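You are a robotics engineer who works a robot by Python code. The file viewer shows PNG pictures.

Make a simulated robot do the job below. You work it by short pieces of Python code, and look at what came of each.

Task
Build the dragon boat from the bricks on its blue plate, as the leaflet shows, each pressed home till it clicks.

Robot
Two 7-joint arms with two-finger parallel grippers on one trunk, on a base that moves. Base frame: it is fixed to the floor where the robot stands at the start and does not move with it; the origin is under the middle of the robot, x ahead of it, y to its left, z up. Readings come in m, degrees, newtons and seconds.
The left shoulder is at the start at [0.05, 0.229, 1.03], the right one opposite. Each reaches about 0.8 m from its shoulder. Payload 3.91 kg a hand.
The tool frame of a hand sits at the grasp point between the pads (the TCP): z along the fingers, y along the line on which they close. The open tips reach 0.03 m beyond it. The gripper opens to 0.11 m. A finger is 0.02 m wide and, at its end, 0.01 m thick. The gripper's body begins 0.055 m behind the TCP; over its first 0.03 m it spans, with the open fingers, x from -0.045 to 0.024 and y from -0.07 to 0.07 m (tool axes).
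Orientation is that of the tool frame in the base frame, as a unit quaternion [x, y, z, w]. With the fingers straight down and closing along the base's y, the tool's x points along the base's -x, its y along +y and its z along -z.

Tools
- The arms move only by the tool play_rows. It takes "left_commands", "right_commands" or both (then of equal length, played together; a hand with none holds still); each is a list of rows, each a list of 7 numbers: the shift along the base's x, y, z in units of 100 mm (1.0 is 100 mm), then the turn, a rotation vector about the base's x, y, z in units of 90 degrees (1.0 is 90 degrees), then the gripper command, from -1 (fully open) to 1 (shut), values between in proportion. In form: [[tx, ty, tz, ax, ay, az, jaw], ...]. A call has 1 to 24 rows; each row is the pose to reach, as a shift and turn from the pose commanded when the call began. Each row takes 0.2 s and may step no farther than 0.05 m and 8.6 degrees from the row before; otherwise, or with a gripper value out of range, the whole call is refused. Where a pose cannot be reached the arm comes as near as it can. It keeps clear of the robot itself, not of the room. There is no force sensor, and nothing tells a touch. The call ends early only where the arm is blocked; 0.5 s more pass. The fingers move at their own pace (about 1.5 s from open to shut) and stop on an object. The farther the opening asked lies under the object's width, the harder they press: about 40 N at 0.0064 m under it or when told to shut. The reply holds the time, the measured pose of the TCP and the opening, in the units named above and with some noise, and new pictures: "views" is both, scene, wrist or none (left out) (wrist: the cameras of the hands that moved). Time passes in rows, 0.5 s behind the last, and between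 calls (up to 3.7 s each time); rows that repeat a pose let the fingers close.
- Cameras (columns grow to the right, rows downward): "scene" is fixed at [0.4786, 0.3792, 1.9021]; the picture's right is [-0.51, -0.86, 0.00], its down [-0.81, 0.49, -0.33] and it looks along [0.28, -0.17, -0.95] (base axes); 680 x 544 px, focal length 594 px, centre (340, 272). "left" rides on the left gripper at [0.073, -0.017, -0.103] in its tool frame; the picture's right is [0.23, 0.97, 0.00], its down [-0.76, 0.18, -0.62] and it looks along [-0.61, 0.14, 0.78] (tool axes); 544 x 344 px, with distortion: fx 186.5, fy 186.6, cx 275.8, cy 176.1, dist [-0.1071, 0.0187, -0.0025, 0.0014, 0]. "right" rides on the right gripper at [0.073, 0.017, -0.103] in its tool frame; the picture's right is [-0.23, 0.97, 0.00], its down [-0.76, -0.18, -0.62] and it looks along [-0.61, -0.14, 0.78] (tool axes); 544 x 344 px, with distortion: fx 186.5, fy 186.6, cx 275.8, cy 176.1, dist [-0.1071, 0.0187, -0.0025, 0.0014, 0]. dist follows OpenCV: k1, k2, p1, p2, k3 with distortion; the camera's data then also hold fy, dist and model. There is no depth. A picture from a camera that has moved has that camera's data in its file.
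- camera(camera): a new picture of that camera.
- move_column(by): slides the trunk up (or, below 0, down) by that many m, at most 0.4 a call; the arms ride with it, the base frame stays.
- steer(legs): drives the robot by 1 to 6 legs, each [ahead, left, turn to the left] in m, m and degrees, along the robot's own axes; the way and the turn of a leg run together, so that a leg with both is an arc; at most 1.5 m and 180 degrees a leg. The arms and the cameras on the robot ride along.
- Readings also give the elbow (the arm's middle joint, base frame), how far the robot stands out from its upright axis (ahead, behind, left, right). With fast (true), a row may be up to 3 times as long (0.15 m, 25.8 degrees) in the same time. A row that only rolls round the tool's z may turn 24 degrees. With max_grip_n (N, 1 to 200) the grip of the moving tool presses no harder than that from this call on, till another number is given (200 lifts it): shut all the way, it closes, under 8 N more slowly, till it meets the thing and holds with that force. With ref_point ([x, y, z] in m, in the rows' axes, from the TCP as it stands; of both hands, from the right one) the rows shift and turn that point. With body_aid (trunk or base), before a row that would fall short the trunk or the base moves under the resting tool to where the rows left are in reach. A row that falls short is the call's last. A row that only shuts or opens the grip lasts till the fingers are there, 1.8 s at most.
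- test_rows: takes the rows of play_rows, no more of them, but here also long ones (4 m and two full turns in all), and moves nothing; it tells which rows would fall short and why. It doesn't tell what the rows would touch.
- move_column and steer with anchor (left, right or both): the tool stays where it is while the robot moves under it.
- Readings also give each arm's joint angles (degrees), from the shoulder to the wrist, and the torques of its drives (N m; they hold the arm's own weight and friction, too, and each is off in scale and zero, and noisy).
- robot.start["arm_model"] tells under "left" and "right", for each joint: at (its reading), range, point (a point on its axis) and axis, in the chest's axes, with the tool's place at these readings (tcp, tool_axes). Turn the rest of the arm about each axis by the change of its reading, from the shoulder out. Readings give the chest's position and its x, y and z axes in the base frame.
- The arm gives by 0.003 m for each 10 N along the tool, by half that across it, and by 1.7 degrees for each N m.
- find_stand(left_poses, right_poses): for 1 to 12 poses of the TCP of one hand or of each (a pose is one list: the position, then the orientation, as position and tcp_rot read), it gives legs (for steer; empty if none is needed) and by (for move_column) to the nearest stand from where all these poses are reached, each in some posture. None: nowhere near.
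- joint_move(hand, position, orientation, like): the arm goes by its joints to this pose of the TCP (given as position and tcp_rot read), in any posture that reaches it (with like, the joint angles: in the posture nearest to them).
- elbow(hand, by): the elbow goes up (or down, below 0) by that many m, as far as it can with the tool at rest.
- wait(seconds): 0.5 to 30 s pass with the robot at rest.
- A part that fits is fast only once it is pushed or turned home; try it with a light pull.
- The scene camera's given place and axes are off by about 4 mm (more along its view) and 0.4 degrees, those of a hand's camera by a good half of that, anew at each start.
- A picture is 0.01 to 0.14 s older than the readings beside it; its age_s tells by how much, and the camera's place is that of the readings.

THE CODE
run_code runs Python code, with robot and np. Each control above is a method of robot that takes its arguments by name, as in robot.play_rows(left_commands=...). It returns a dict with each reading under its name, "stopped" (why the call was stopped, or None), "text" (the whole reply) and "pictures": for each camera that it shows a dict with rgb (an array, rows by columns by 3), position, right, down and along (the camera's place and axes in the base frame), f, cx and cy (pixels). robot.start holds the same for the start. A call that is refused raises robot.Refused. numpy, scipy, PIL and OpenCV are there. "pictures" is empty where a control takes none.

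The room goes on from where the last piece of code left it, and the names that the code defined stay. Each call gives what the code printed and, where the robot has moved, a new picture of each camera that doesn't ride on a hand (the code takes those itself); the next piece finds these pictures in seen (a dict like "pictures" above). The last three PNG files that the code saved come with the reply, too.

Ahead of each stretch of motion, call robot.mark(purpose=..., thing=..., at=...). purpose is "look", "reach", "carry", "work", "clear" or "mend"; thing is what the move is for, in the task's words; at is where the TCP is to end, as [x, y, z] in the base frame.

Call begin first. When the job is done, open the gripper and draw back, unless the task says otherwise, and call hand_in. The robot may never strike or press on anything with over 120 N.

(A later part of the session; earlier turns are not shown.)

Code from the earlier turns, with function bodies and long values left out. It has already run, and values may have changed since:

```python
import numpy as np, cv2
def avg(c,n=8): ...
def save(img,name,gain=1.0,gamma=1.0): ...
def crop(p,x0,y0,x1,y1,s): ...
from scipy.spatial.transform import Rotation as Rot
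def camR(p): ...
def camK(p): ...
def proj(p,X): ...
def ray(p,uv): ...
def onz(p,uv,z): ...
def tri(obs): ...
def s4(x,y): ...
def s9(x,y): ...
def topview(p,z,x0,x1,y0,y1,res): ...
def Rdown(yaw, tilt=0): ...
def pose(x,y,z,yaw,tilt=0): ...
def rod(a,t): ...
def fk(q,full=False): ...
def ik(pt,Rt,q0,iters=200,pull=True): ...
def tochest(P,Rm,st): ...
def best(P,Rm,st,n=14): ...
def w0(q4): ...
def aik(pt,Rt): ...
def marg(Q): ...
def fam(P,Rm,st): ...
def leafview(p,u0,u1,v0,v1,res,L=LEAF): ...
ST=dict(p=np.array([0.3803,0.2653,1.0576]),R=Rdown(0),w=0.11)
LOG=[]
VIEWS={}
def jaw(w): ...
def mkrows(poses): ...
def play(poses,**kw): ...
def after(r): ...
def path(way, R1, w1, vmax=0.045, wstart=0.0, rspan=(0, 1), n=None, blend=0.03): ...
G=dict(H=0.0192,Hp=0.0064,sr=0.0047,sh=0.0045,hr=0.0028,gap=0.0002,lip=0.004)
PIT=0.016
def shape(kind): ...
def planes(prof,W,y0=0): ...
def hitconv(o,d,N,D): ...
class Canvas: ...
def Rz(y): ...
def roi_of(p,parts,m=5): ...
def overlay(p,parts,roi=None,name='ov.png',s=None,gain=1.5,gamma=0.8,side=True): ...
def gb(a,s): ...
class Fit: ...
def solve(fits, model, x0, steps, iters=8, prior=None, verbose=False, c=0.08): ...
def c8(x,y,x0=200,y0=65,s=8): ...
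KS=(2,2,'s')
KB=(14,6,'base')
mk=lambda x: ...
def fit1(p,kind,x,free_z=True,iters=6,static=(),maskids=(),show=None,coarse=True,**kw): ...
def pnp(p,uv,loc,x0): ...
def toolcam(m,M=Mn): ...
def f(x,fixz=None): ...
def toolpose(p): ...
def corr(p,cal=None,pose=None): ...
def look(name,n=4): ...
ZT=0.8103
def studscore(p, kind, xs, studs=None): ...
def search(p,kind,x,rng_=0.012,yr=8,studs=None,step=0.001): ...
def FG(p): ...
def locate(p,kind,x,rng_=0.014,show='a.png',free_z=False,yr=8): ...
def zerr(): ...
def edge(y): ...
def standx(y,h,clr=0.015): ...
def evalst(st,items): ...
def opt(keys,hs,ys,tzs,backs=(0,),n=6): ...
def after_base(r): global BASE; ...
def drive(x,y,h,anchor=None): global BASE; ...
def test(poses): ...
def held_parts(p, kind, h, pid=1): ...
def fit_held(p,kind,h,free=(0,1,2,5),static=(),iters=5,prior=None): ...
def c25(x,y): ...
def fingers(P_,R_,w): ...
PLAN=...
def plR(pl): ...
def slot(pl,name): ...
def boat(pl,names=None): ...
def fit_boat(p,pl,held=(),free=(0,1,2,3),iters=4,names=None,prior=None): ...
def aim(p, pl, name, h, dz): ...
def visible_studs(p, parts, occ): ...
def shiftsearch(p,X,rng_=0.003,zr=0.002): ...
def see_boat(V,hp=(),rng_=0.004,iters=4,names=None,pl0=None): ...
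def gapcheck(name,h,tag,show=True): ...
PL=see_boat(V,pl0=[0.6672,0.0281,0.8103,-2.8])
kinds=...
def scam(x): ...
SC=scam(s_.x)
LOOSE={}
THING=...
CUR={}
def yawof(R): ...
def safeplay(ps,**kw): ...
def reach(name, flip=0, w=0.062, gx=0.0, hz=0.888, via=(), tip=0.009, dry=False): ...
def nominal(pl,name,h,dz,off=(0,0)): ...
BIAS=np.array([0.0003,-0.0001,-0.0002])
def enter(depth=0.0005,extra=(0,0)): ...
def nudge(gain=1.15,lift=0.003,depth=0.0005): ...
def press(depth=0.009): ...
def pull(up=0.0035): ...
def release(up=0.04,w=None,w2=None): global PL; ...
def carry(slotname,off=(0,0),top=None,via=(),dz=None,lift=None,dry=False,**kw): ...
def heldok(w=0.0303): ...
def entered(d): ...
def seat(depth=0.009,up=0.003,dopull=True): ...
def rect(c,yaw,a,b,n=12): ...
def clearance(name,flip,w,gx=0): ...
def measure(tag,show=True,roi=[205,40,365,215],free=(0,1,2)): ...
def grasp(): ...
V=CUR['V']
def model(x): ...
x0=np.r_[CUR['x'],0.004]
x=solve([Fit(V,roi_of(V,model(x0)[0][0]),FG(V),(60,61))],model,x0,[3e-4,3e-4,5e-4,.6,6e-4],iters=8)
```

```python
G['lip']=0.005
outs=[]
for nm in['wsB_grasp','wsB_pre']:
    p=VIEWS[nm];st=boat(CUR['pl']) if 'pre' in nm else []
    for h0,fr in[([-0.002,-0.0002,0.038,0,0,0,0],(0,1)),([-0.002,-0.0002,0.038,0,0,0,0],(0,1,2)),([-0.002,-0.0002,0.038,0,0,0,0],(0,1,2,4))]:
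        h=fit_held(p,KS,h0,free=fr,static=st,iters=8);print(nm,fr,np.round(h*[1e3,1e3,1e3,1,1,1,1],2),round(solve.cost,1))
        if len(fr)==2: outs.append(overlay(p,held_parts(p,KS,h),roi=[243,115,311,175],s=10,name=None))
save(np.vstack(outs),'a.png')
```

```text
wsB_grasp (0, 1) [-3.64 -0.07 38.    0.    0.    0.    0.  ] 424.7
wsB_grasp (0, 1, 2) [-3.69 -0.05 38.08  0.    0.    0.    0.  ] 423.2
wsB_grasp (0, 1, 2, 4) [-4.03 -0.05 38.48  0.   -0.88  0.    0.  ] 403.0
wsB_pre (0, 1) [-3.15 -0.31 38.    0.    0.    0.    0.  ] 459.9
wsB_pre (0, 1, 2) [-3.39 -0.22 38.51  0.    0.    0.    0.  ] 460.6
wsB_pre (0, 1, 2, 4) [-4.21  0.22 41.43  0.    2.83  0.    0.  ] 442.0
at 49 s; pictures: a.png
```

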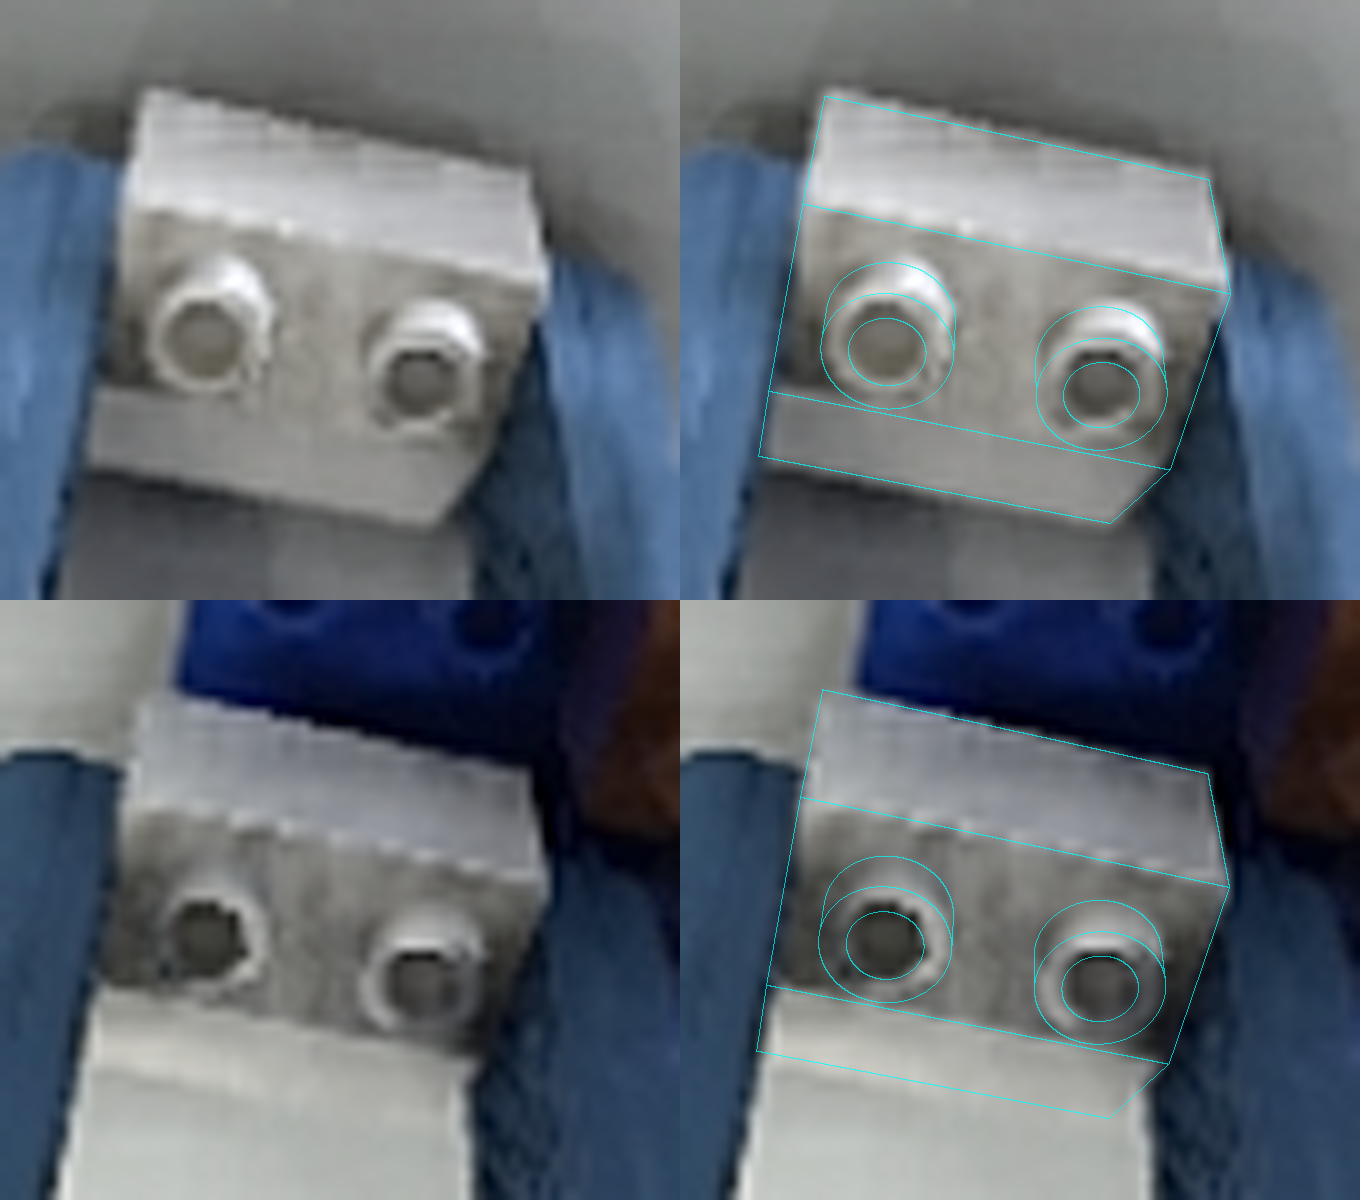

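```python
def reaim(h):
    V,pl=CUR['V'],CUR['pl'];g,Rg,d,dy=aim(V,pl,CUR['slot'],h,0);e=(V['tp']+LOG[-1]['pos'])/2-ST['p']
    CUR.update(h=np.array(h),d=Rz(-pl[3])@d,dy=dy,aim=(g+0.5*np.r_[e[:2],0],Rg));print('  to seat',np.round(CUR['d']*1000,2),round(dy,2))
reaim(np.array([-0.003,-0.0002,0.038,0,0,0,0]))
enter();measure('in');print(seat())
```

```text
to seat [-1.87  1.98 -7.86] -0.1
t 50.2 stop None pos [0.7571, -0.0101, 0.8596] err mm [-0.4 -1.1  4.7] rot [ 0.11 -0.23  0.3 ] w 0.0306 
  q [54.6, 69.2, -39.4, 85.5, 76.1, -105.7, 65.5] tq [6.2, 3.88, 2.93, 1.73, 0.01, 0.11, -0.03] elbow z 0.9715 chest [0.1081, 0.1304, 1.0296]
  cam-tool minus cmd mm [ 0.31 -0.78  3.93] deg [ 0.12 -0.24  0.12]
  boat: studs 38 score 0.52 search [0.6676 0.0283 0.8116] fit [ 0.6678  0.0285  0.8111 -3.3903]
  held [-3.37 -0.33 38.36  0.    0.    0.    0.  ] to seat mm [ 0.33  1.13 -3.01] yaw -0.12 e [-0.  -0.9  4.3]
NOT ENTERED
False
at 50 s; pictures: scene, b.png
```

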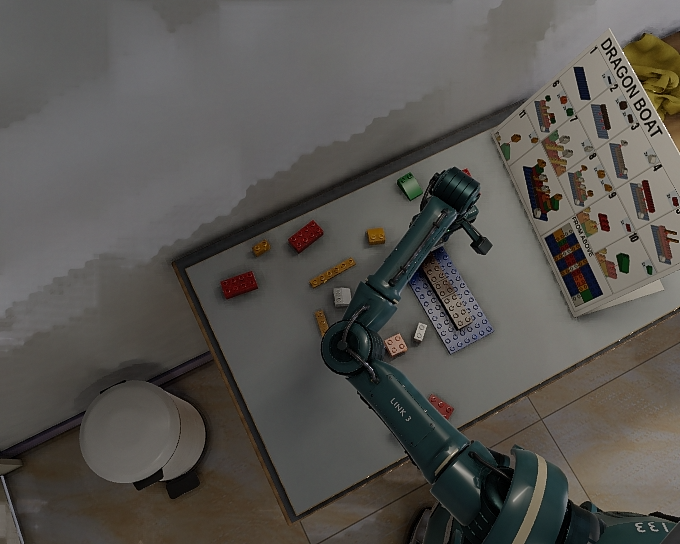

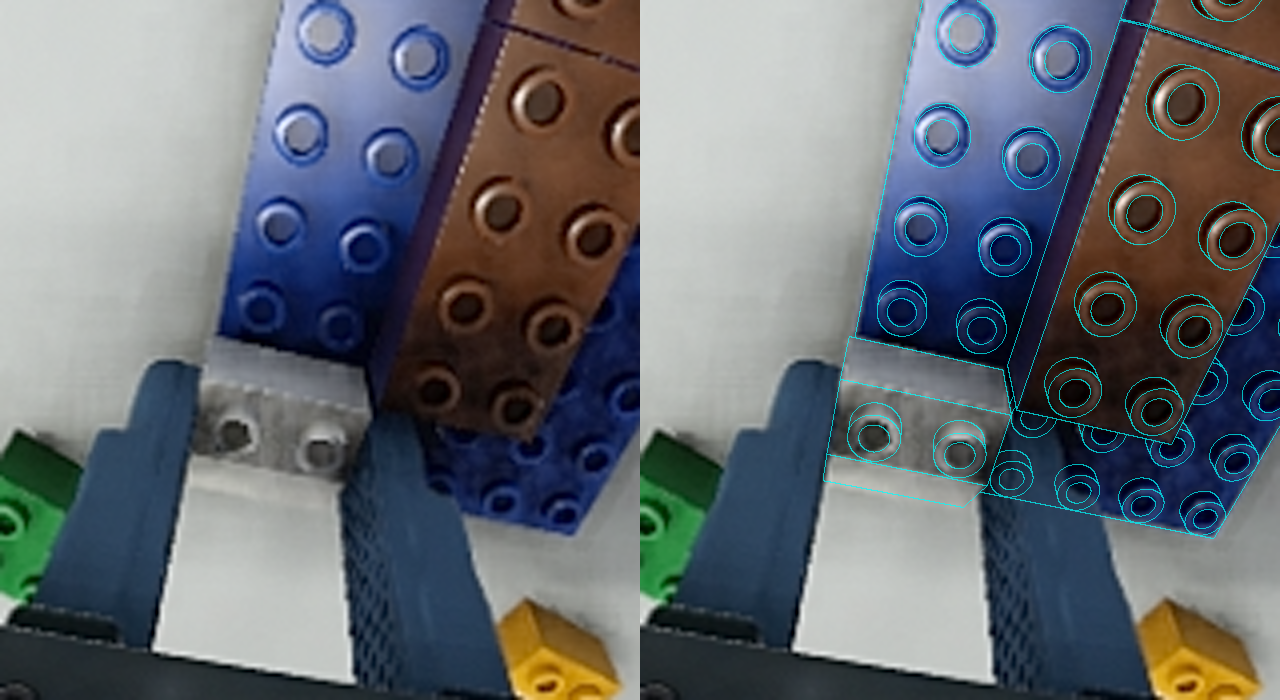

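```python
nudge(gain=1.05);measure('in2');print(seat(depth=0.008))
```

```text
t 50.9 stop None pos [0.759, -0.0075, 0.8577] err mm [0.8 0.5 2.8] rot [-0.13 -0.45  0.36] w 0.0306 
  q [54.4, 69.4, -39.3, 85.5, 76.1, -105.2, 65.3] tq [6.79, 5.04, 3.15, 2.18, 0.26, -0.32, 0.01] elbow z 0.9729 chest [0.1083, 0.1303, 1.0294]
  cam-tool minus cmd mm [ 0.15 -1.27  2.98] deg [-0.11 -0.4   0.23]
  boat: studs 37 score 0.51 search [0.6671 0.0276 0.8111] fit [ 0.6671  0.0277  0.811  -3.2886]
  held [-3.56 -0.23 38.7   0.    0.    0.    0.  ] to seat mm [-1.02 -0.03 -1.86] yaw -0.07 e [ 0.5 -0.4  2.9]
t 51.5 stop None pos [0.758, -0.008, 0.8548] err mm [-0.2 -0.   7.4] rot [-0.01 -0.46  0.36] w 0.0306 
  q [53.9, 69.3, -39.3, 85.2, 76.0, -104.8, 65.1] tq [3.84, 2.88, 0.56, 0.75, 0.07, -0.05, -0.03] elbow z 0.9696 chest [0.1088, 0.1301, 1.0298]
  cam-tool minus cmd mm [-0.23 -0.87  7.34] deg [-0.   -0.35  0.23]
  boat: studs 36 score 0.52 search [0.6664 0.0278 0.8121] fit [ 0.6667  0.0282  0.8112 -3.327 ]
  held [-3.44 -0.26 38.83  0.    0.    0.    0.  ] to seat mm [-0.93 -0.05  1.61] yaw -0.11 e [-0.2 -0.5  7.4]
t 52.3 stop None pos [0.7577, -0.0084, 0.8574] err mm [-0.5 -0.4 -1. ] rot [ 0.1  -0.35  0.36] w 0.0306 
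  q [54.3, 69.4, -39.2, 85.7, 76.1, -105.5, 65.4] tq [9.63, 5.7, 5.27, 2.3, 0.05, -0.22, -0.03] elbow z 0.973 chest [0.1091, 0.1309, 1.0295]
  cam-tool minus cmd mm [-0.98 -0.6  -1.72] deg [ 0.1  -0.21  0.14]
  boat: studs 37 score 0.52 search [0.6656 0.0283 0.8131] fit [ 0.6659  0.0286  0.8125 -3.2941]
  held [-3.86 -0.2  39.22  0.    0.    0.    0.  ] to seat mm [-1.32 -0.02  1.46] yaw 0.02 e [-0.7 -0.5 -1.4]
  plate z rise mm 2.2
True
at 52 s; pictures: scene, b.png
```

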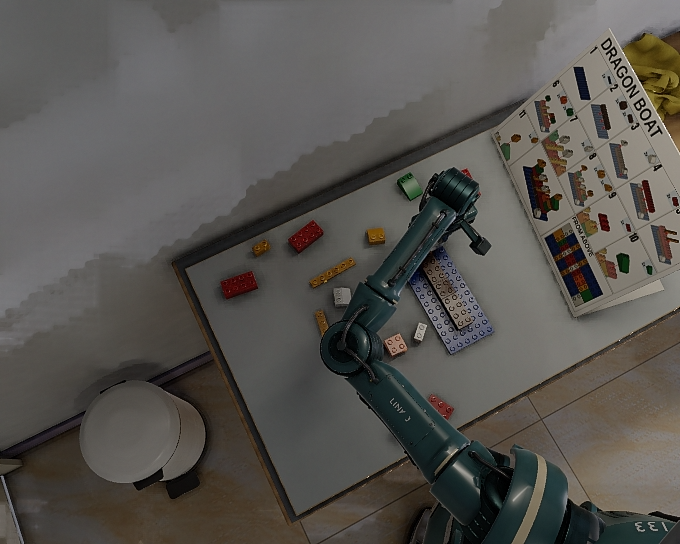

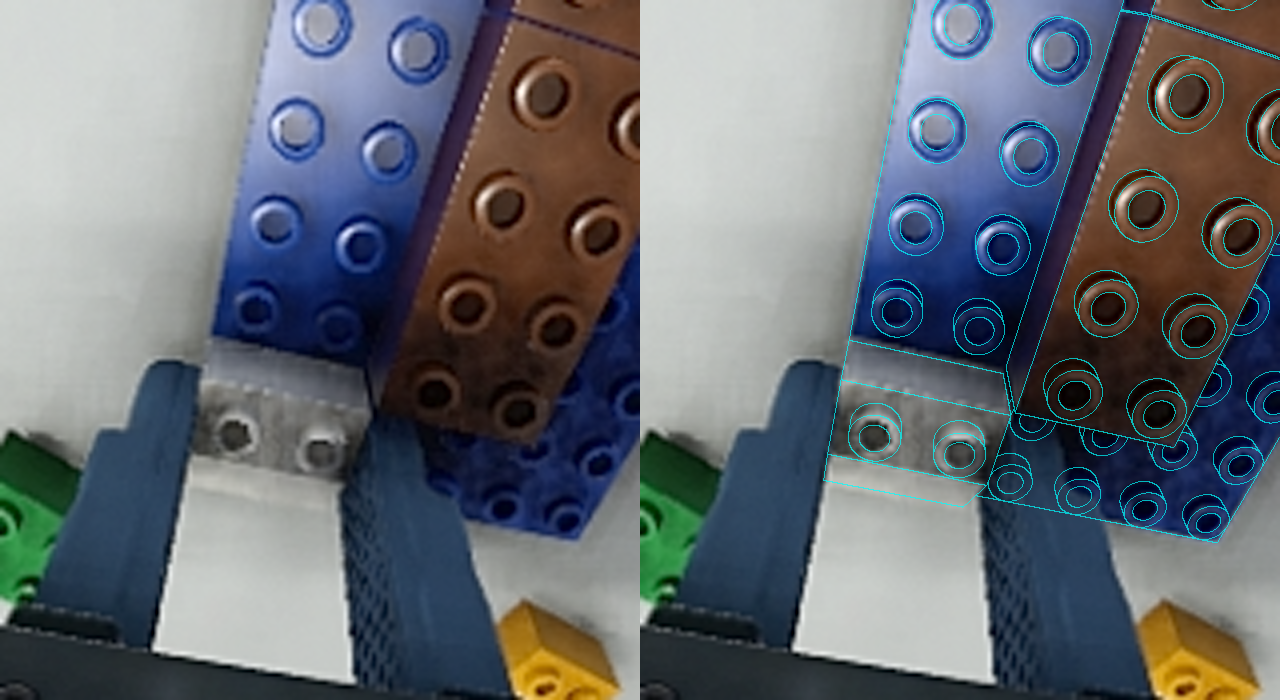

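```python
def measure(tag,show=True,roi=[205,40,365,215],free=(0,1,2)):
    V=look(CUR['name']+'_'+tag);k=CUR['kind'];name=CUR['slot']
    h0=CUR['h'].copy()
    if 5 not in free: h0[5]=0.0
    dz=CUR['z0']-h0[2];h0[:3]+=dz*np.array([-0.55,0.13,1])
    h=fit_held(V,k,h0,static=boat(PL),iters=4,free=free,prior=[1e-3,1e-3,CUR.get('zs',1.2e-4),1,1,1]);hp=held_parts(V,k,h,pid=2)
    pl=see_boat(V,hp)
    g,Rg,d,dy=aim(V,pl,name,h,0)
    dl=Rz(-pl[3])@d;e=(V['tp']+LOG[-1]['pos'])/2-ST['p']
    print('  held',np.round(h*[1e3,1e3,1e3,1,1,1,1],2),'to seat mm',np.round(dl*1000,2),'yaw',round(dy,2),'e',np.round(e*1000,1))
    if show: overlay(V,boat(pl)+hp,roi=roi,s=4,name='b.png')
    CUR.update(h=h,V=V,pl=pl,d=dl,dy=dy,aim=(g+0.3*np.r_[e[:2],0],Rg))
    return dl
_grasp=grasp
def grasp():
    _grasp();V=VIEWS[CUR['name']+'_grasp']
    zz=(V['tp'][2]+LOG[-1]['pos'][2])/2-ZT-0.0003
    CUR['z0']=0.6*zz+0.4*CUR['h'][2];print('  z in hand by readings',round(zz*1000,2))
release(w=0.047)
reach('wsA',flip=180,w=0.047,gx=-0.003,tip=0.008,dry=True)
reach('wsA',flip=180,w=0.047,gx=-0.003,tip=0.008)
```

```text
t 53.8 stop None pos [0.7558, -0.0068, 0.8946] err mm [-2.4  1.2 -0.8] rot [ 0.1  -0.35  0.36] w 0.0472 
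  q [61.5, 69.4, -41.2, 85.1, 77.4, -110.5, 65.7] tq [8.81, 3.93, 5.11, 1.72, -0.01, -0.05, -0.07] elbow z 0.9838 chest [0.1093, 0.1308, 1.0277]
  cam-tool minus cmd mm [-1.52 -0.23 -1.17] deg [ 0.08 -0.4   0.15]
  boat: studs 41 score 0.41 search [0.6659 0.0281 0.8108] fit [ 0.6659  0.0284  0.8106 -3.3583]
  PL [ 0.6661  0.029   0.8103 -3.3583]
10 every row is in reach
t 56.3 stop None pos [0.752, 0.201, 0.8858] err mm [-2.9 -0.7 -2.2] rot [ 0.03 -0.25 -0.05] w 0.0472 
  q [46.9, 114.5, -55.3, 99.8, 105.3, -81.7, 115.8] tq [2.76, 8.37, 4.97, -1.17, 0.1, -0.06, -0.07] elbow z 1.1143 chest [0.1093, 0.1307, 1.0278]
  cam-tool minus cmd mm [-1.29 -0.49 -1.4 ] deg [ 0.05 -0.18 -0.2 ]
  search [   0.7535    0.1987    0.8103 -112.2079] score 0.59 fit [   0.7534    0.1991    0.8103 -114.7989]
  moved from map mm [-0.3  0.1]
at 56 s; pictures: scene, c.png, a.png
```

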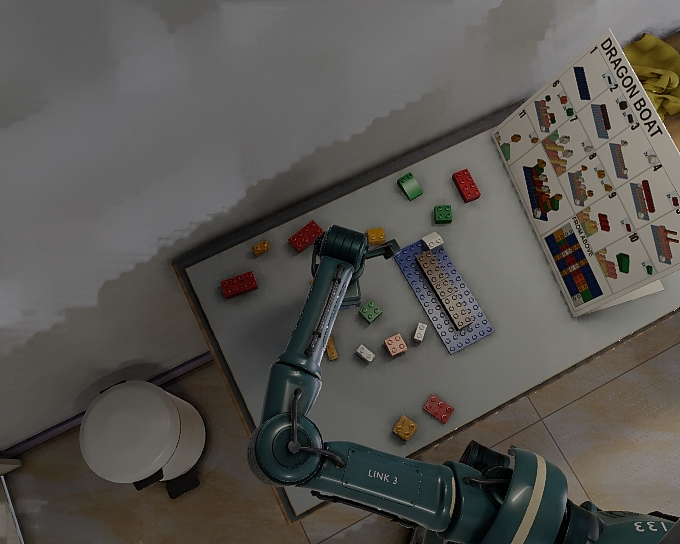

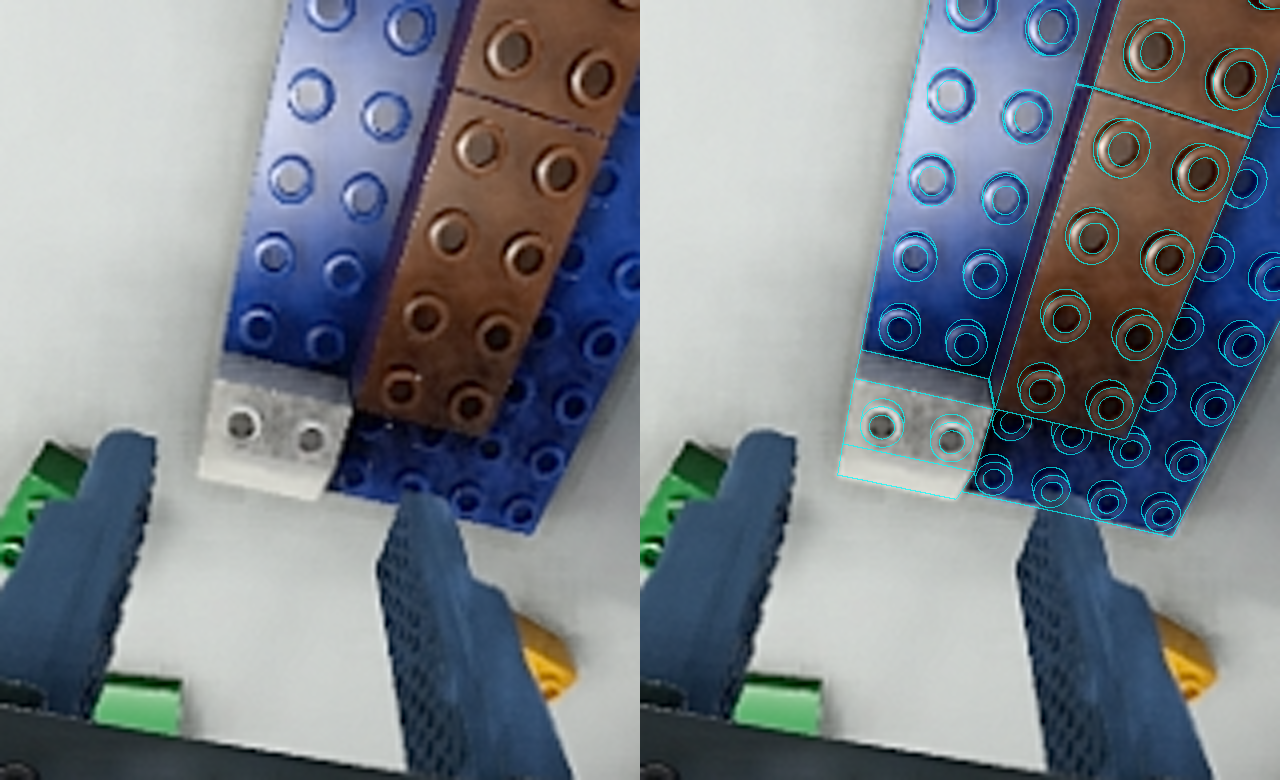

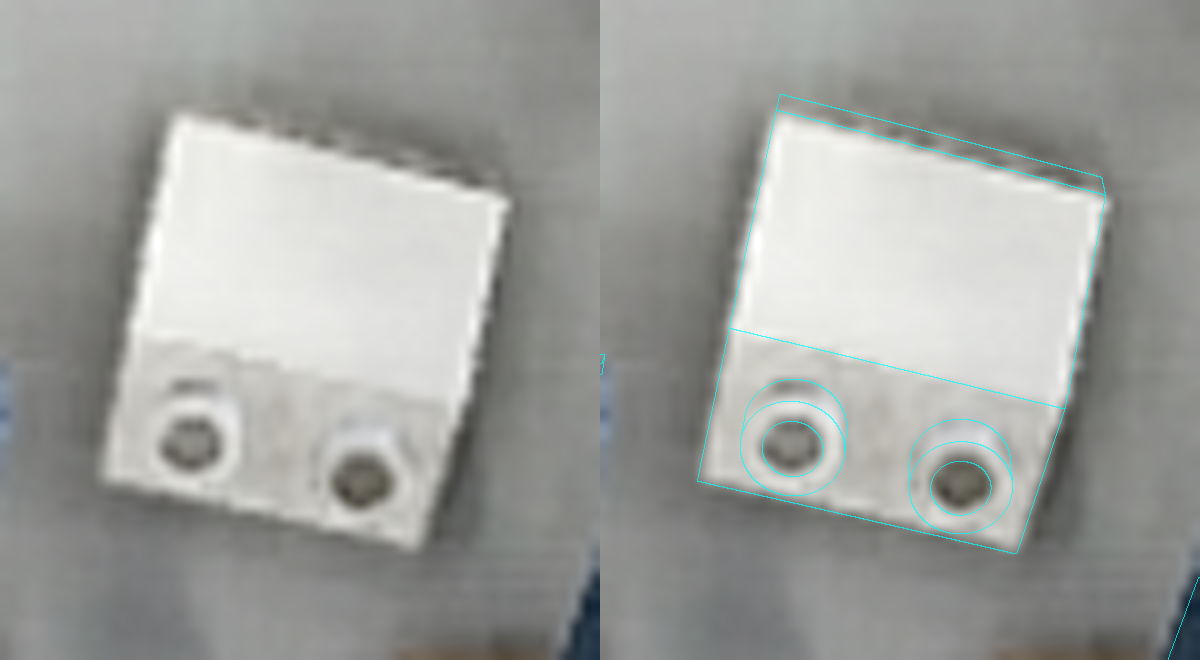

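```python
cases=[('bA_pull','brownA',[],[-0.0003,-0.0002,0.0381,0,0,-0.1,0],[0.6671,0.0281,0.8108,-2.81]),
('brown22_press','brown22',['brownA'],[-0.0004,-0.0001,0.0392,0,0,0,0],[0.6663,0.0288,0.8107,-2.95]),
('brownB_press','brownB',['brownA','brown22'],[0.0005,-0.00025,0.0389,0,0,0,0],[0.6672,0.0281,0.8106,-3.28]),
('wsB_press','wsB',['brownA','brown22','brownB'],[-0.003,-0.00025,0.038,0,0,0,0],[0.6667,0.0282,0.8112,-3.33])]
for sh in(4.0,3.5):
    G['sh']=sh/1000
    for vn,nm,bl,h0,p0 in cases:
        p=VIEWS[vn];k=PLAN[nm][0]
        h=fit_held(p,k,h0,free=(0,1,2),static=boat(p0,bl),iters=5);c1=solve.cost
        pl=fit_boat(p,p0,held_parts(p,k,h,pid=2),names=bl,iters=4);c2=solve.cost
        print(sh,vn,np.round(h[:3]*1e3,2),np.round(pl,4),np.round(Rz(-pl[3])@aim(p,pl,nm,h,0)[2]*1000,2),round(c1),round(c2))
G['sh']=0.0046
for vn,nm,bl,h0,p0 in cases:
    p=VIEWS[vn];k=PLAN[nm][0]
    h=fit_held(p,k,h0,free=(0,1,2),static=boat(p0,bl),iters=5);c1=solve.cost
    pl=fit_boat(p,p0,held_parts(p,k,h,pid=2),names=bl,iters=2);c2=solve.cost
    print(4.6,vn,np.round(h[:3]*1e3,2),np.round(pl,4),np.round(Rz(-pl[3])@aim(p,pl,nm,h,0)[2]*1000,2),round(c1),round(c2))
```

```text
4.0 bA_pull [-0.38 -0.19 37.79] [ 0.6671  0.0281  0.8111 -2.8806] [-0.42  0.12  0.27] 1505 4954
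4.0 brown22_press [ 0.88 -0.41 36.46] [ 0.6663  0.0288  0.811  -2.9669] [ 0.98  0.27 -1.91] 687 7581
4.0 brownB_press [ 0.32 -0.25 38.69] [ 0.6672  0.0282  0.8107 -3.2942] [-0.59  0.2   0.3 ] 1609 15487
4.0 wsB_press [-3.07 -0.34 38.14] [ 0.6667  0.0282  0.8114 -3.3053] [-0.54  0.04  1.2 ] 473 8350
3.5 bA_pull [-0.3  -0.2  37.26] [ 0.6671  0.0281  0.8114 -2.9302] [-0.34  0.15  0.01] 1528 5006
3.5 brown22_press [ 0.73 -0.38 36.3 ] [ 0.6663  0.0288  0.8113 -2.9737] [ 0.85  0.24 -1.8 ] 729 7786
3.5 brownB_press [ 0.37 -0.27 38.15] [ 0.6672  0.0282  0.8108 -3.2948] [-0.55  0.24 -0.13] 1674 15690
3.5 wsB_press [-3.08 -0.32 37.97] [ 0.6667  0.0282  0.8116 -3.2892] [-0.51  0.05  1.17] 467 8691
4.6 bA_pull [-0.34 -0.17 38.21] [ 0.6671  0.0281  0.8108 -2.8153] [-0.39  0.09  0.4 ] 1560 4934
4.6 brown22_press [ 1.26 -0.46 36.33] [ 0.6663  0.0288  0.8107 -2.95  ] [ 1.36  0.31 -2.32] 705 7523
4.6 brownB_press [ 0.51 -0.28 38.85] [ 0.6672  0.0281  0.8105 -3.2869] [-0.39  0.2   0.28] 1619 12101
4.6 wsB_press [-3.09 -0.35 38.31] [ 0.6667  0.0282  0.8112 -3.3253] [-0.58  0.04  1.11] 492 8254
at 56 s; pictures: none, as the robot has not moved
```

```python
G['sh']=0.0044
BIAS=np.array([0.0004,-0.0001,-0.0004])
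grasp()
if heldok():
    carry('wsA',off=(-0.002,0.002),top=0.9,dry=True)
    carry('wsA',off=(-0.002,0.002),top=0.9)
```

```text
t 58.2 stop None pos [0.7543, 0.2026, 0.8478] err mm [-0.7  0.7 -0.9] rot [0.19 0.12 0.3 ] w 0.0303 
  q [45.8, 112.8, -60.6, 99.8, 103.9, -75.7, 114.6] tq [2.67, 7.93, 5.18, -0.71, 0.03, -0.07, -0.06] elbow z 1.1085 chest [0.1092, 0.1307, 1.0278]
  cam-tool minus cmd mm [ 1.89 -0.99 -2.02] deg [0.03 0.24 0.31]
  search [   0.7559    0.1973    0.8103 -114.7989] score 0.35 fit [   0.7556    0.198     0.8103 -115.2145]
  held [  2.04  -0.01  38.95   0.     0.     0.06 180.  ]
  z in hand by readings 36.64
16 every row is in reach
t 61.9 stop None pos [0.5731, 0.0684, 0.8662] err mm [ 0.8 -0.2  0.7] rot [0.01 0.23 0.2 ] w 0.0303 
  q [45.8, 98.1, -42.7, 133.6, 96.6, -88.5, 94.4] tq [4.42, 5.3, 4.36, 0.4, 0.15, -0.17, -0.02] elbow z 1.061 chest [0.1083, 0.1293, 1.0283]
  cam-tool minus cmd mm [ 1.45 -1.07 -0.07] deg [-0.01  0.25  0.11]
  boat: studs 18 score 0.72 search [0.6674 0.0267 0.8103] fit [ 0.6672  0.0276  0.81   -3.0409]
  held [  3.08  -0.07  37.55   0.     0.     0.   180.  ] to seat mm [  2.67  -2.84 -11.56] yaw 0.15 e [ 1.1 -0.6  0.3]
at 62 s; pictures: scene, a.png, b.png
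```

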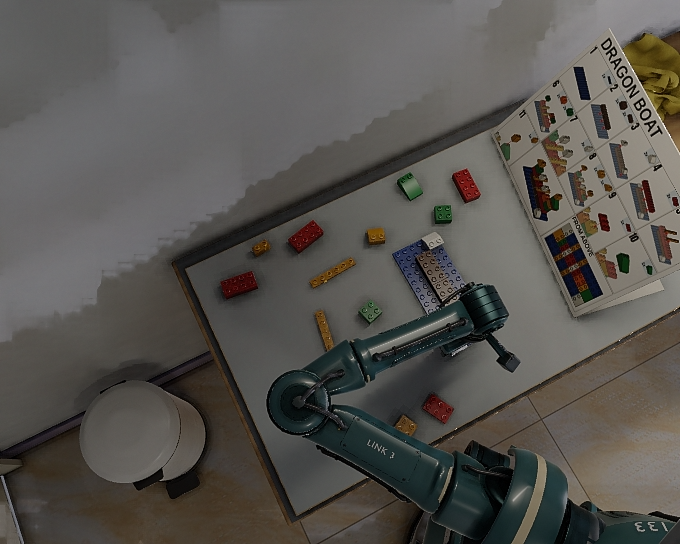

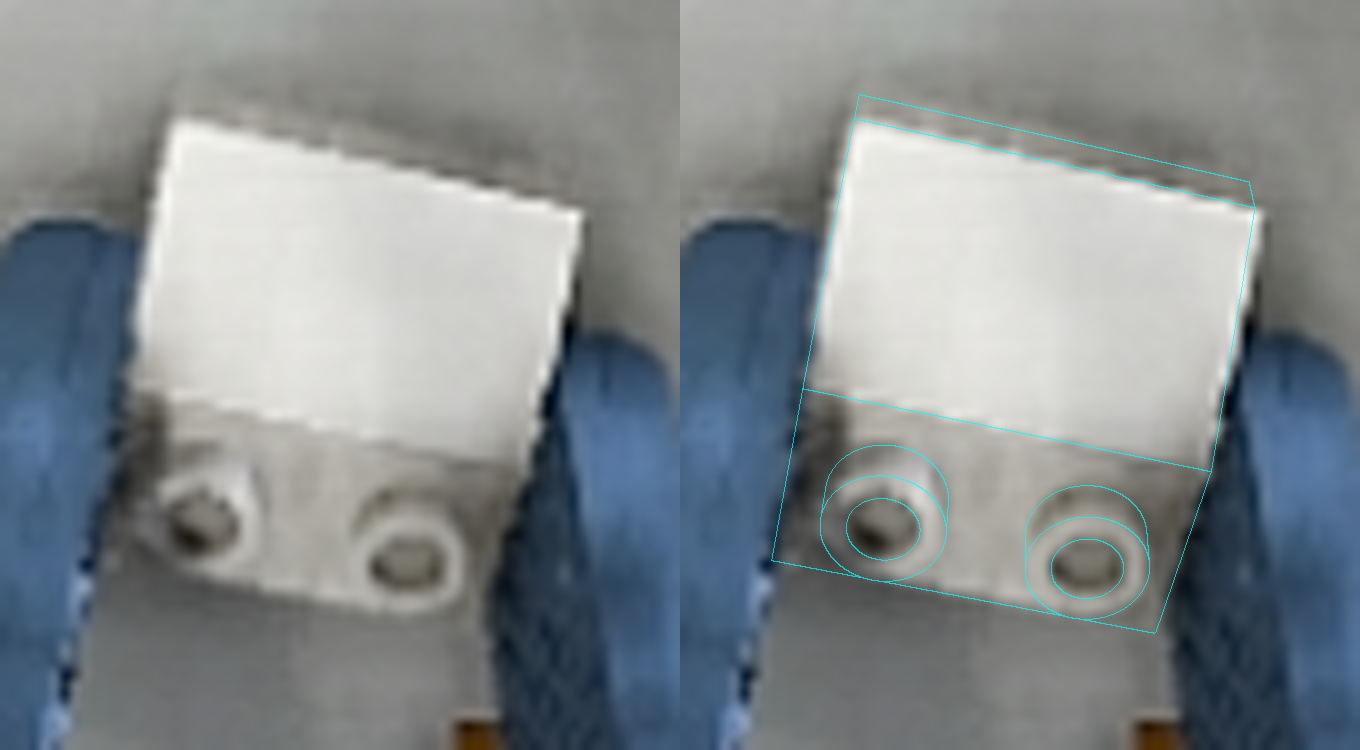

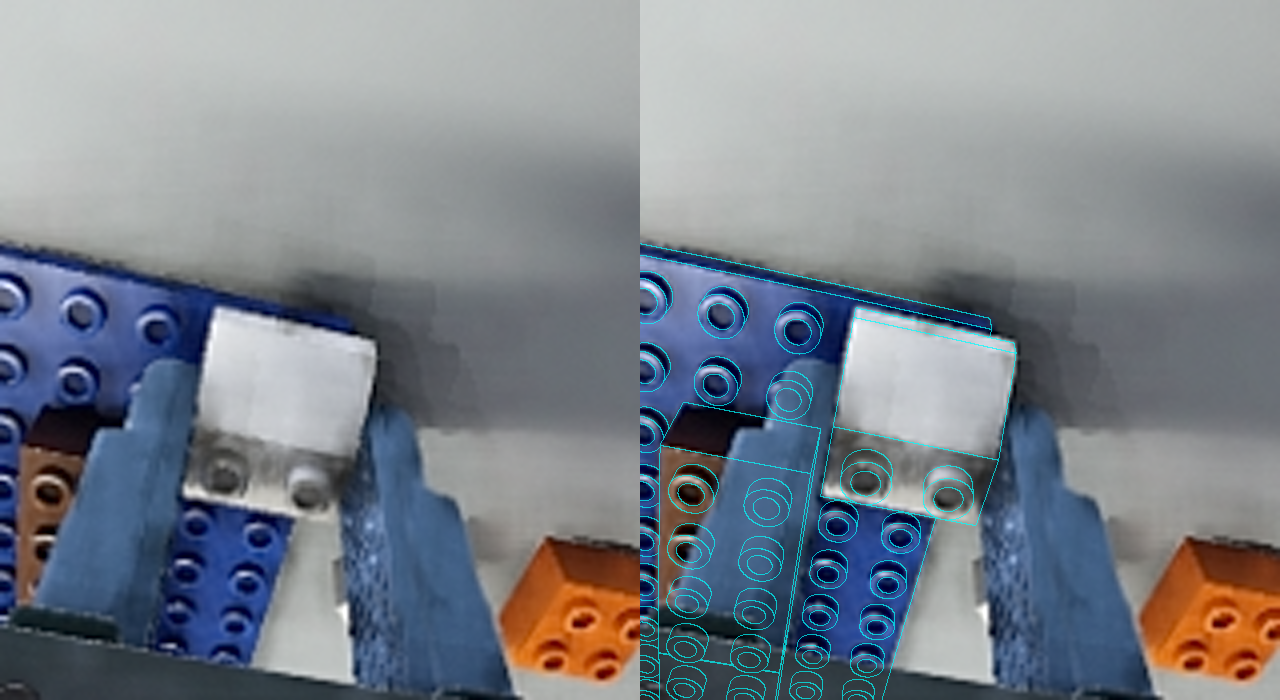

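```python
def place(depth=0.009,up=0.003,dopull=True,**kw):
    enter();d=measure('in',**kw)
    if not entered(d) and d[2]>-0.0052 and np.abs(d[:2]).max()<0.0025:
        nudge(gain=1.0);d=measure('in2',**kw)
    ok=seat(depth,up,dopull);print('OK' if ok else 'CHECK');return ok
place(depth=0.008)
```

```text
t 62.9 stop None pos [0.5754, 0.0658, 0.8582] err mm [-0.2  0.5  5.1] rot [ 0.11 -0.    0.06] w 0.0303 
  q [44.8, 96.8, -43.2, 132.8, 94.6, -88.1, 94.5] tq [1.4, 3.83, 1.4, 0.65, -0.14, 0.04, 0.0] elbow z 1.056 chest [0.1087, 0.1307, 1.0296]
  cam-tool minus cmd mm [ 0.75 -0.44  4.65] deg [ 0.1  -0.16 -0.01]
  boat: studs 17 score 0.75 search [0.6669 0.0282 0.8103] fit [ 0.6668  0.0289  0.8099 -3.0116]
  held [  3.04  -0.    37.57   0.     0.     0.   180.  ] to seat mm [-0.86  0.8  -3.88] yaw 0.15 e [0.3 0.  4.9]
t 63.6 stop None pos [0.5754, 0.0658, 0.8583] err mm [ 0.3 -0.2  5.2] rot [-0.   -0.11 -0.02] w 0.0303 
  q [44.7, 96.9, -43.2, 132.9, 94.6, -88.0, 94.5] tq [0.82, 4.35, 0.6, 1.31, 0.38, 0.01, 0.02] elbow z 1.0571 chest [0.1088, 0.1307, 1.0294]
  cam-tool minus cmd mm [ 1.19 -1.11  4.71] deg [ 0.01 -0.23 -0.07]
  boat: studs 17 score 0.75 search [0.6669 0.0282 0.8103] fit [ 0.6668  0.0289  0.8099 -2.977 ]
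  held [  3.03   0.    37.57   0.     0.     0.   180.  ] to seat mm [-0.91  0.76 -3.93] yaw 0.17 e [ 0.7 -0.7  5. ]
NOT ENTERED
CHECK
at 64 s; pictures: scene, b.png
```

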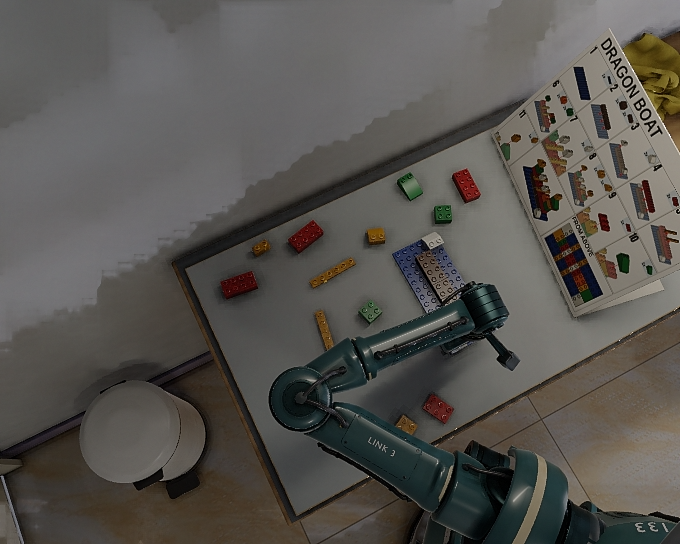

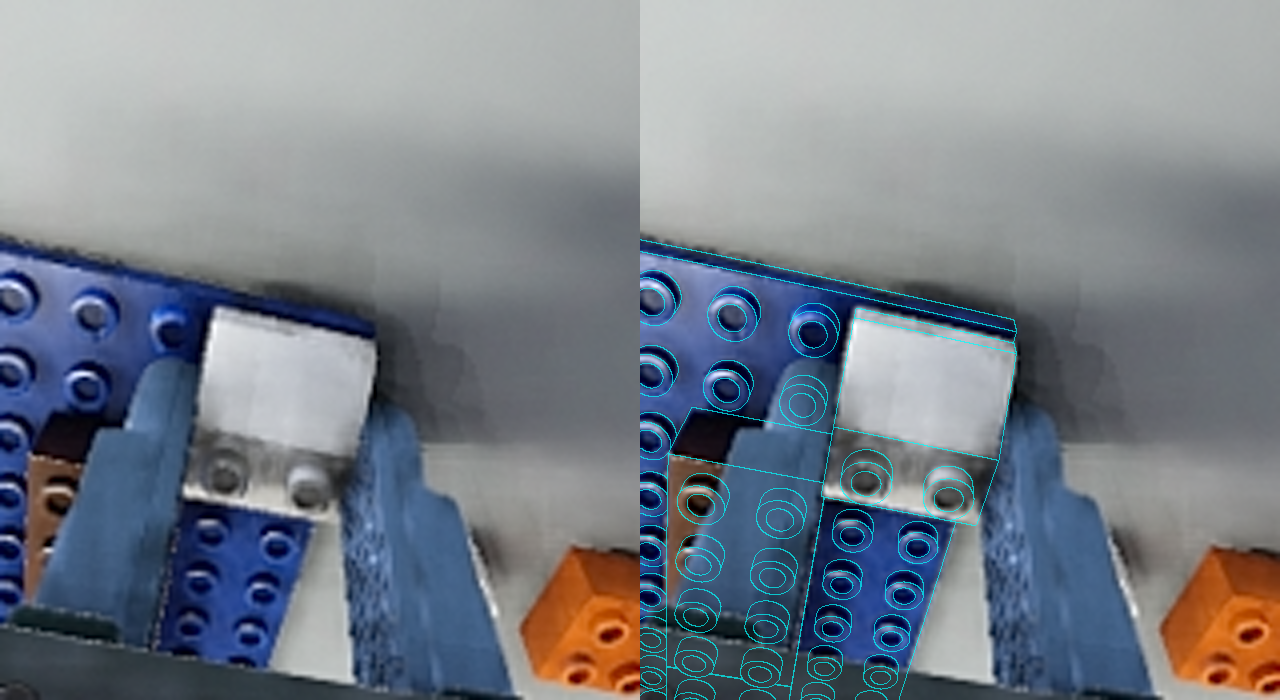

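```python
def nudge(gain=1.0,lift=0.0055,depth=0.0005):
    g,R=CUR['seat'];d=CUR['d']+BIAS;w=CUR['ww']
    g=g+Rz(CUR['pl'][3])@[gain*d[0],gain*d[1],0];R=Rot.from_euler('z',0.5*CUR['dy'],degrees=True)*R;CUR['seat']=(g,R)
    play([(g+[0,0,lift],R,w),(g+[0,0,lift-0.002],R,w),(g-[0,0,depth],R,w)])
nudge(gain=0.5);measure('in3');print(seat(depth=0.008))
```

```text
t 64.4 stop None pos [0.5737, 0.067, 0.8553] err mm [-1.2  0.7  2.2] rot [ 0.11 -0.12 -0.1 ] w 0.0303 
  q [44.5, 97.1, -43.5, 133.1, 94.4, -87.6, 94.6] tq [2.35, 3.78, 2.31, 0.66, 0.19, 0.49, -0.04] elbow z 1.055 chest [0.109, 0.1309, 1.0295]
  cam-tool minus cmd mm [0.41 1.03 3.4 ] deg [ 0.15 -0.27 -0.21]
  boat: studs 16 score 0.79 search [0.6666 0.0295 0.8098] fit [ 0.6657  0.0301  0.8104 -3.1261]
  held [  3.21   0.01  37.49   0.     0.     0.   180.  ] to seat mm [-0.65 -0.37 -2.15] yaw 0.07 e [-0.4  0.8  2.8]
t 65.1 stop None pos [0.5744, 0.0671, 0.8534] err mm [-0.5  0.8  7.8] rot [ 0.11 -0.12 -0.1 ] w 0.0303 
  q [44.1, 97.1, -43.8, 133.0, 94.0, -87.1, 94.5] tq [-0.76, 2.2, -0.83, 0.5, -0.05, 0.97, -0.04] elbow z 1.055 chest [0.1083, 0.1311, 1.0296]
  cam-tool minus cmd mm [ 0.27 -0.84  7.19] deg [ 0.1  -0.2  -0.18]
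  boat: studs 14 score 0.84 search [0.6656 0.0277 0.8096] fit [ 0.6655  0.0283  0.8091 -3.0405]
  held [  3.39   0.03  37.28   0.     0.     0.   180.  ] to seat mm [-0.53 -0.4  -0.01] yaw 0.14 e [-0.1 -0.   7.5]
t 65.9 stop None pos [0.575, 0.066, 0.8557] err mm [ 0.1 -0.3 -0.9] rot [ 0.    0.11 -0.1 ] w 0.0303 
  q [44.4, 97.4, -43.4, 133.0, 94.8, -87.4, 94.3] tq [4.63, 6.06, 4.5, -0.06, 0.0, -0.07, -0.12] elbow z 1.0591 chest [0.1081, 0.1299, 1.0288]
  cam-tool minus cmd mm [ 0.56 -0.13 -1.51] deg [ 0.12  0.19 -0.13]
  boat: studs 14 score 0.83 search [0.6661 0.0282 0.8108] fit [ 0.6659  0.0291  0.8108 -2.9183]
  held [  3.25  -0.05  37.47   0.     0.     0.   180.  ] to seat mm [-0.46 -0.49 -0.44] yaw 0.21 e [ 0.3 -0.2 -1.2]
  plate z rise mm 0.5
True
at 66 s; pictures: scene, b.png
```

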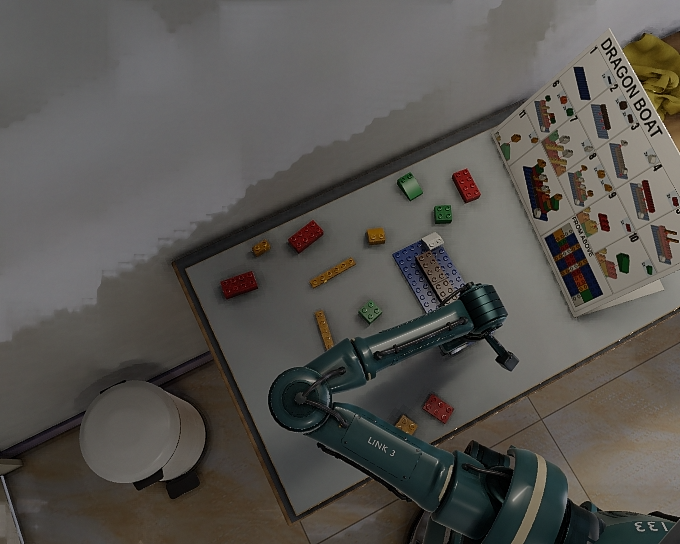

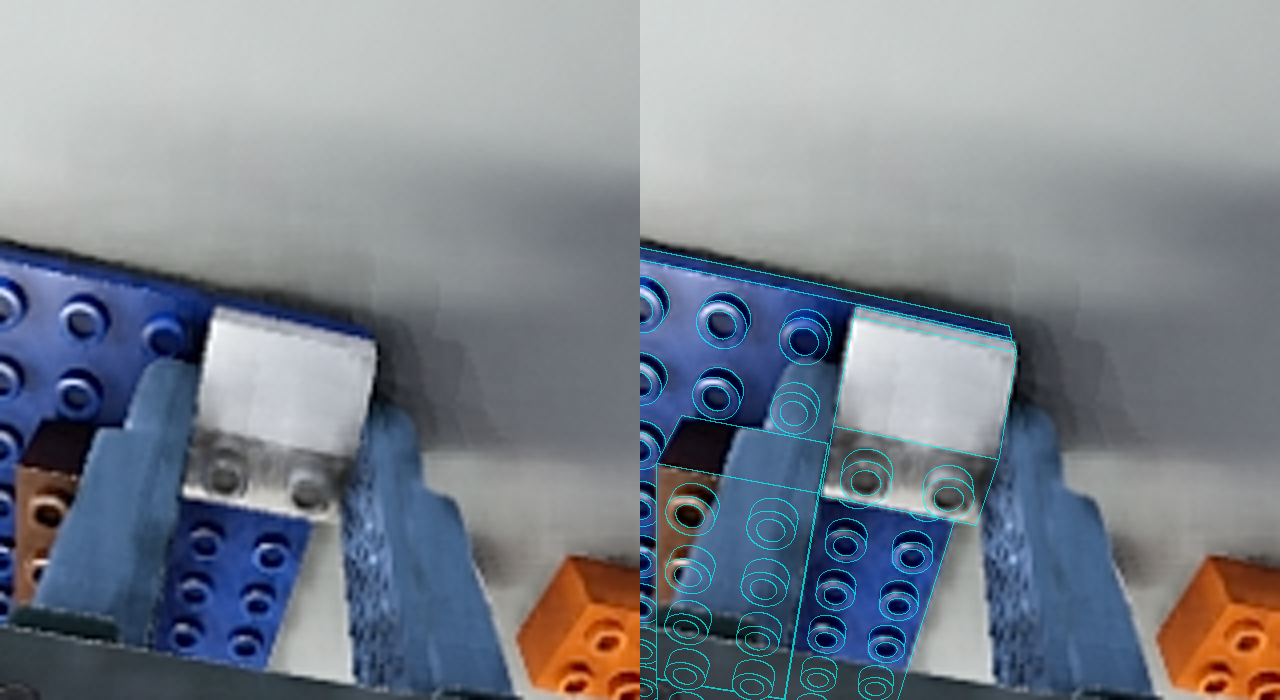

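```python
def verify(V,name,pl,free=(0,1,2)):
    # fit one built part on its own against the rest
    s=slot(pl,name);rest=[a for a in boat(pl) if a[0]!=s[0]]
    mk=lambda x:[(s[0],s[1],s[2]+plR(pl)@np.r_[x[:3]],s[3])]
    F=Fit(V,roi_of(V,mk(np.zeros(3))),rest+FG(V),(60,61))
    x=solve([F],lambda x:[(mk(x),V)],np.zeros(3),[3e-4,3e-4,5e-4],iters=5,prior=(np.zeros(3),[2e-4,2e-4,1.]))
    print('  verify',name,np.round(x*1000,2),'sd',np.round(solve.sd*1000,2));return x
release(w=0.047)
V=VIEWS['wsA_done'];pl=see_boat(V);verify(V,'wsA',pl)
overlay(V,boat(pl),roi=[170,90,340,215],s=4,name='c.png')
print('table back edge',onz(SC,[[172,262],[300,201],[400,154],[500,108]],ZT))
print('mat back edge',onz(SC,[[186,270],[490,132]],ZT))
print('skirting',onz(SC,[[0,451],[210,351]],0.08),onz(SC,[[0,461],[210,362]],0.0))
S1=avg('scene',4);save(crop(S1,0,90,520,480,2.7),'b.png',1.8,0.8)
```

```text
t 67.2 stop None pos [0.5755, 0.0655, 0.8915] err mm [ 0.6 -0.8 -2.1] rot [-0.24 -0.34 -0.1 ] w 0.0474 
  q [47.5, 96.8, -38.1, 132.3, 99.5, -93.8, 94.5] tq [4.48, 4.88, 4.37, -0.58, 0.02, -0.13, 0.01] elbow z 1.0548 chest [0.1081, 0.1299, 1.0291]
  cam-tool minus cmd mm [ 1.82 -0.85 -2.07] deg [-0.15 -0.27 -0.24]
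  boat: studs 30 score 0.49 search [0.6669 0.0281 0.8101] fit [ 0.6663  0.0282  0.8103 -3.1259]
  PL [ 0.6653  0.0284  0.8103 -3.1259]
  boat: studs 27 score 0.52 search [0.6668 0.0277 0.8101] fit [ 0.6663  0.0282  0.8103 -3.1275]
  verify wsA [-0.03 -0.1   0.55] sd [0.08 0.03 0.19]
table back edge [[ 0.98591877  0.44835996  0.8103    ]
 [ 0.97393643  0.16791     0.8103    ]
 [ 0.96259214 -0.06590011  0.8103    ]
 [ 0.94846602 -0.31304115  0.8103    ]]
mat back edge [[ 0.95705773  0.43203726  0.8103    ]
 [ 0.91051626 -0.25968087  0.8103    ]]
skirting [[1.04445601 1.1848674  0.08      ]
 [0.9979742  0.52239377 0.08      ]] [[1.04137355 1.23056907 0.        ]
 [0.98860906 0.54490864 0.        ]]
at 67 s; pictures: scene, c.png, b.png
```

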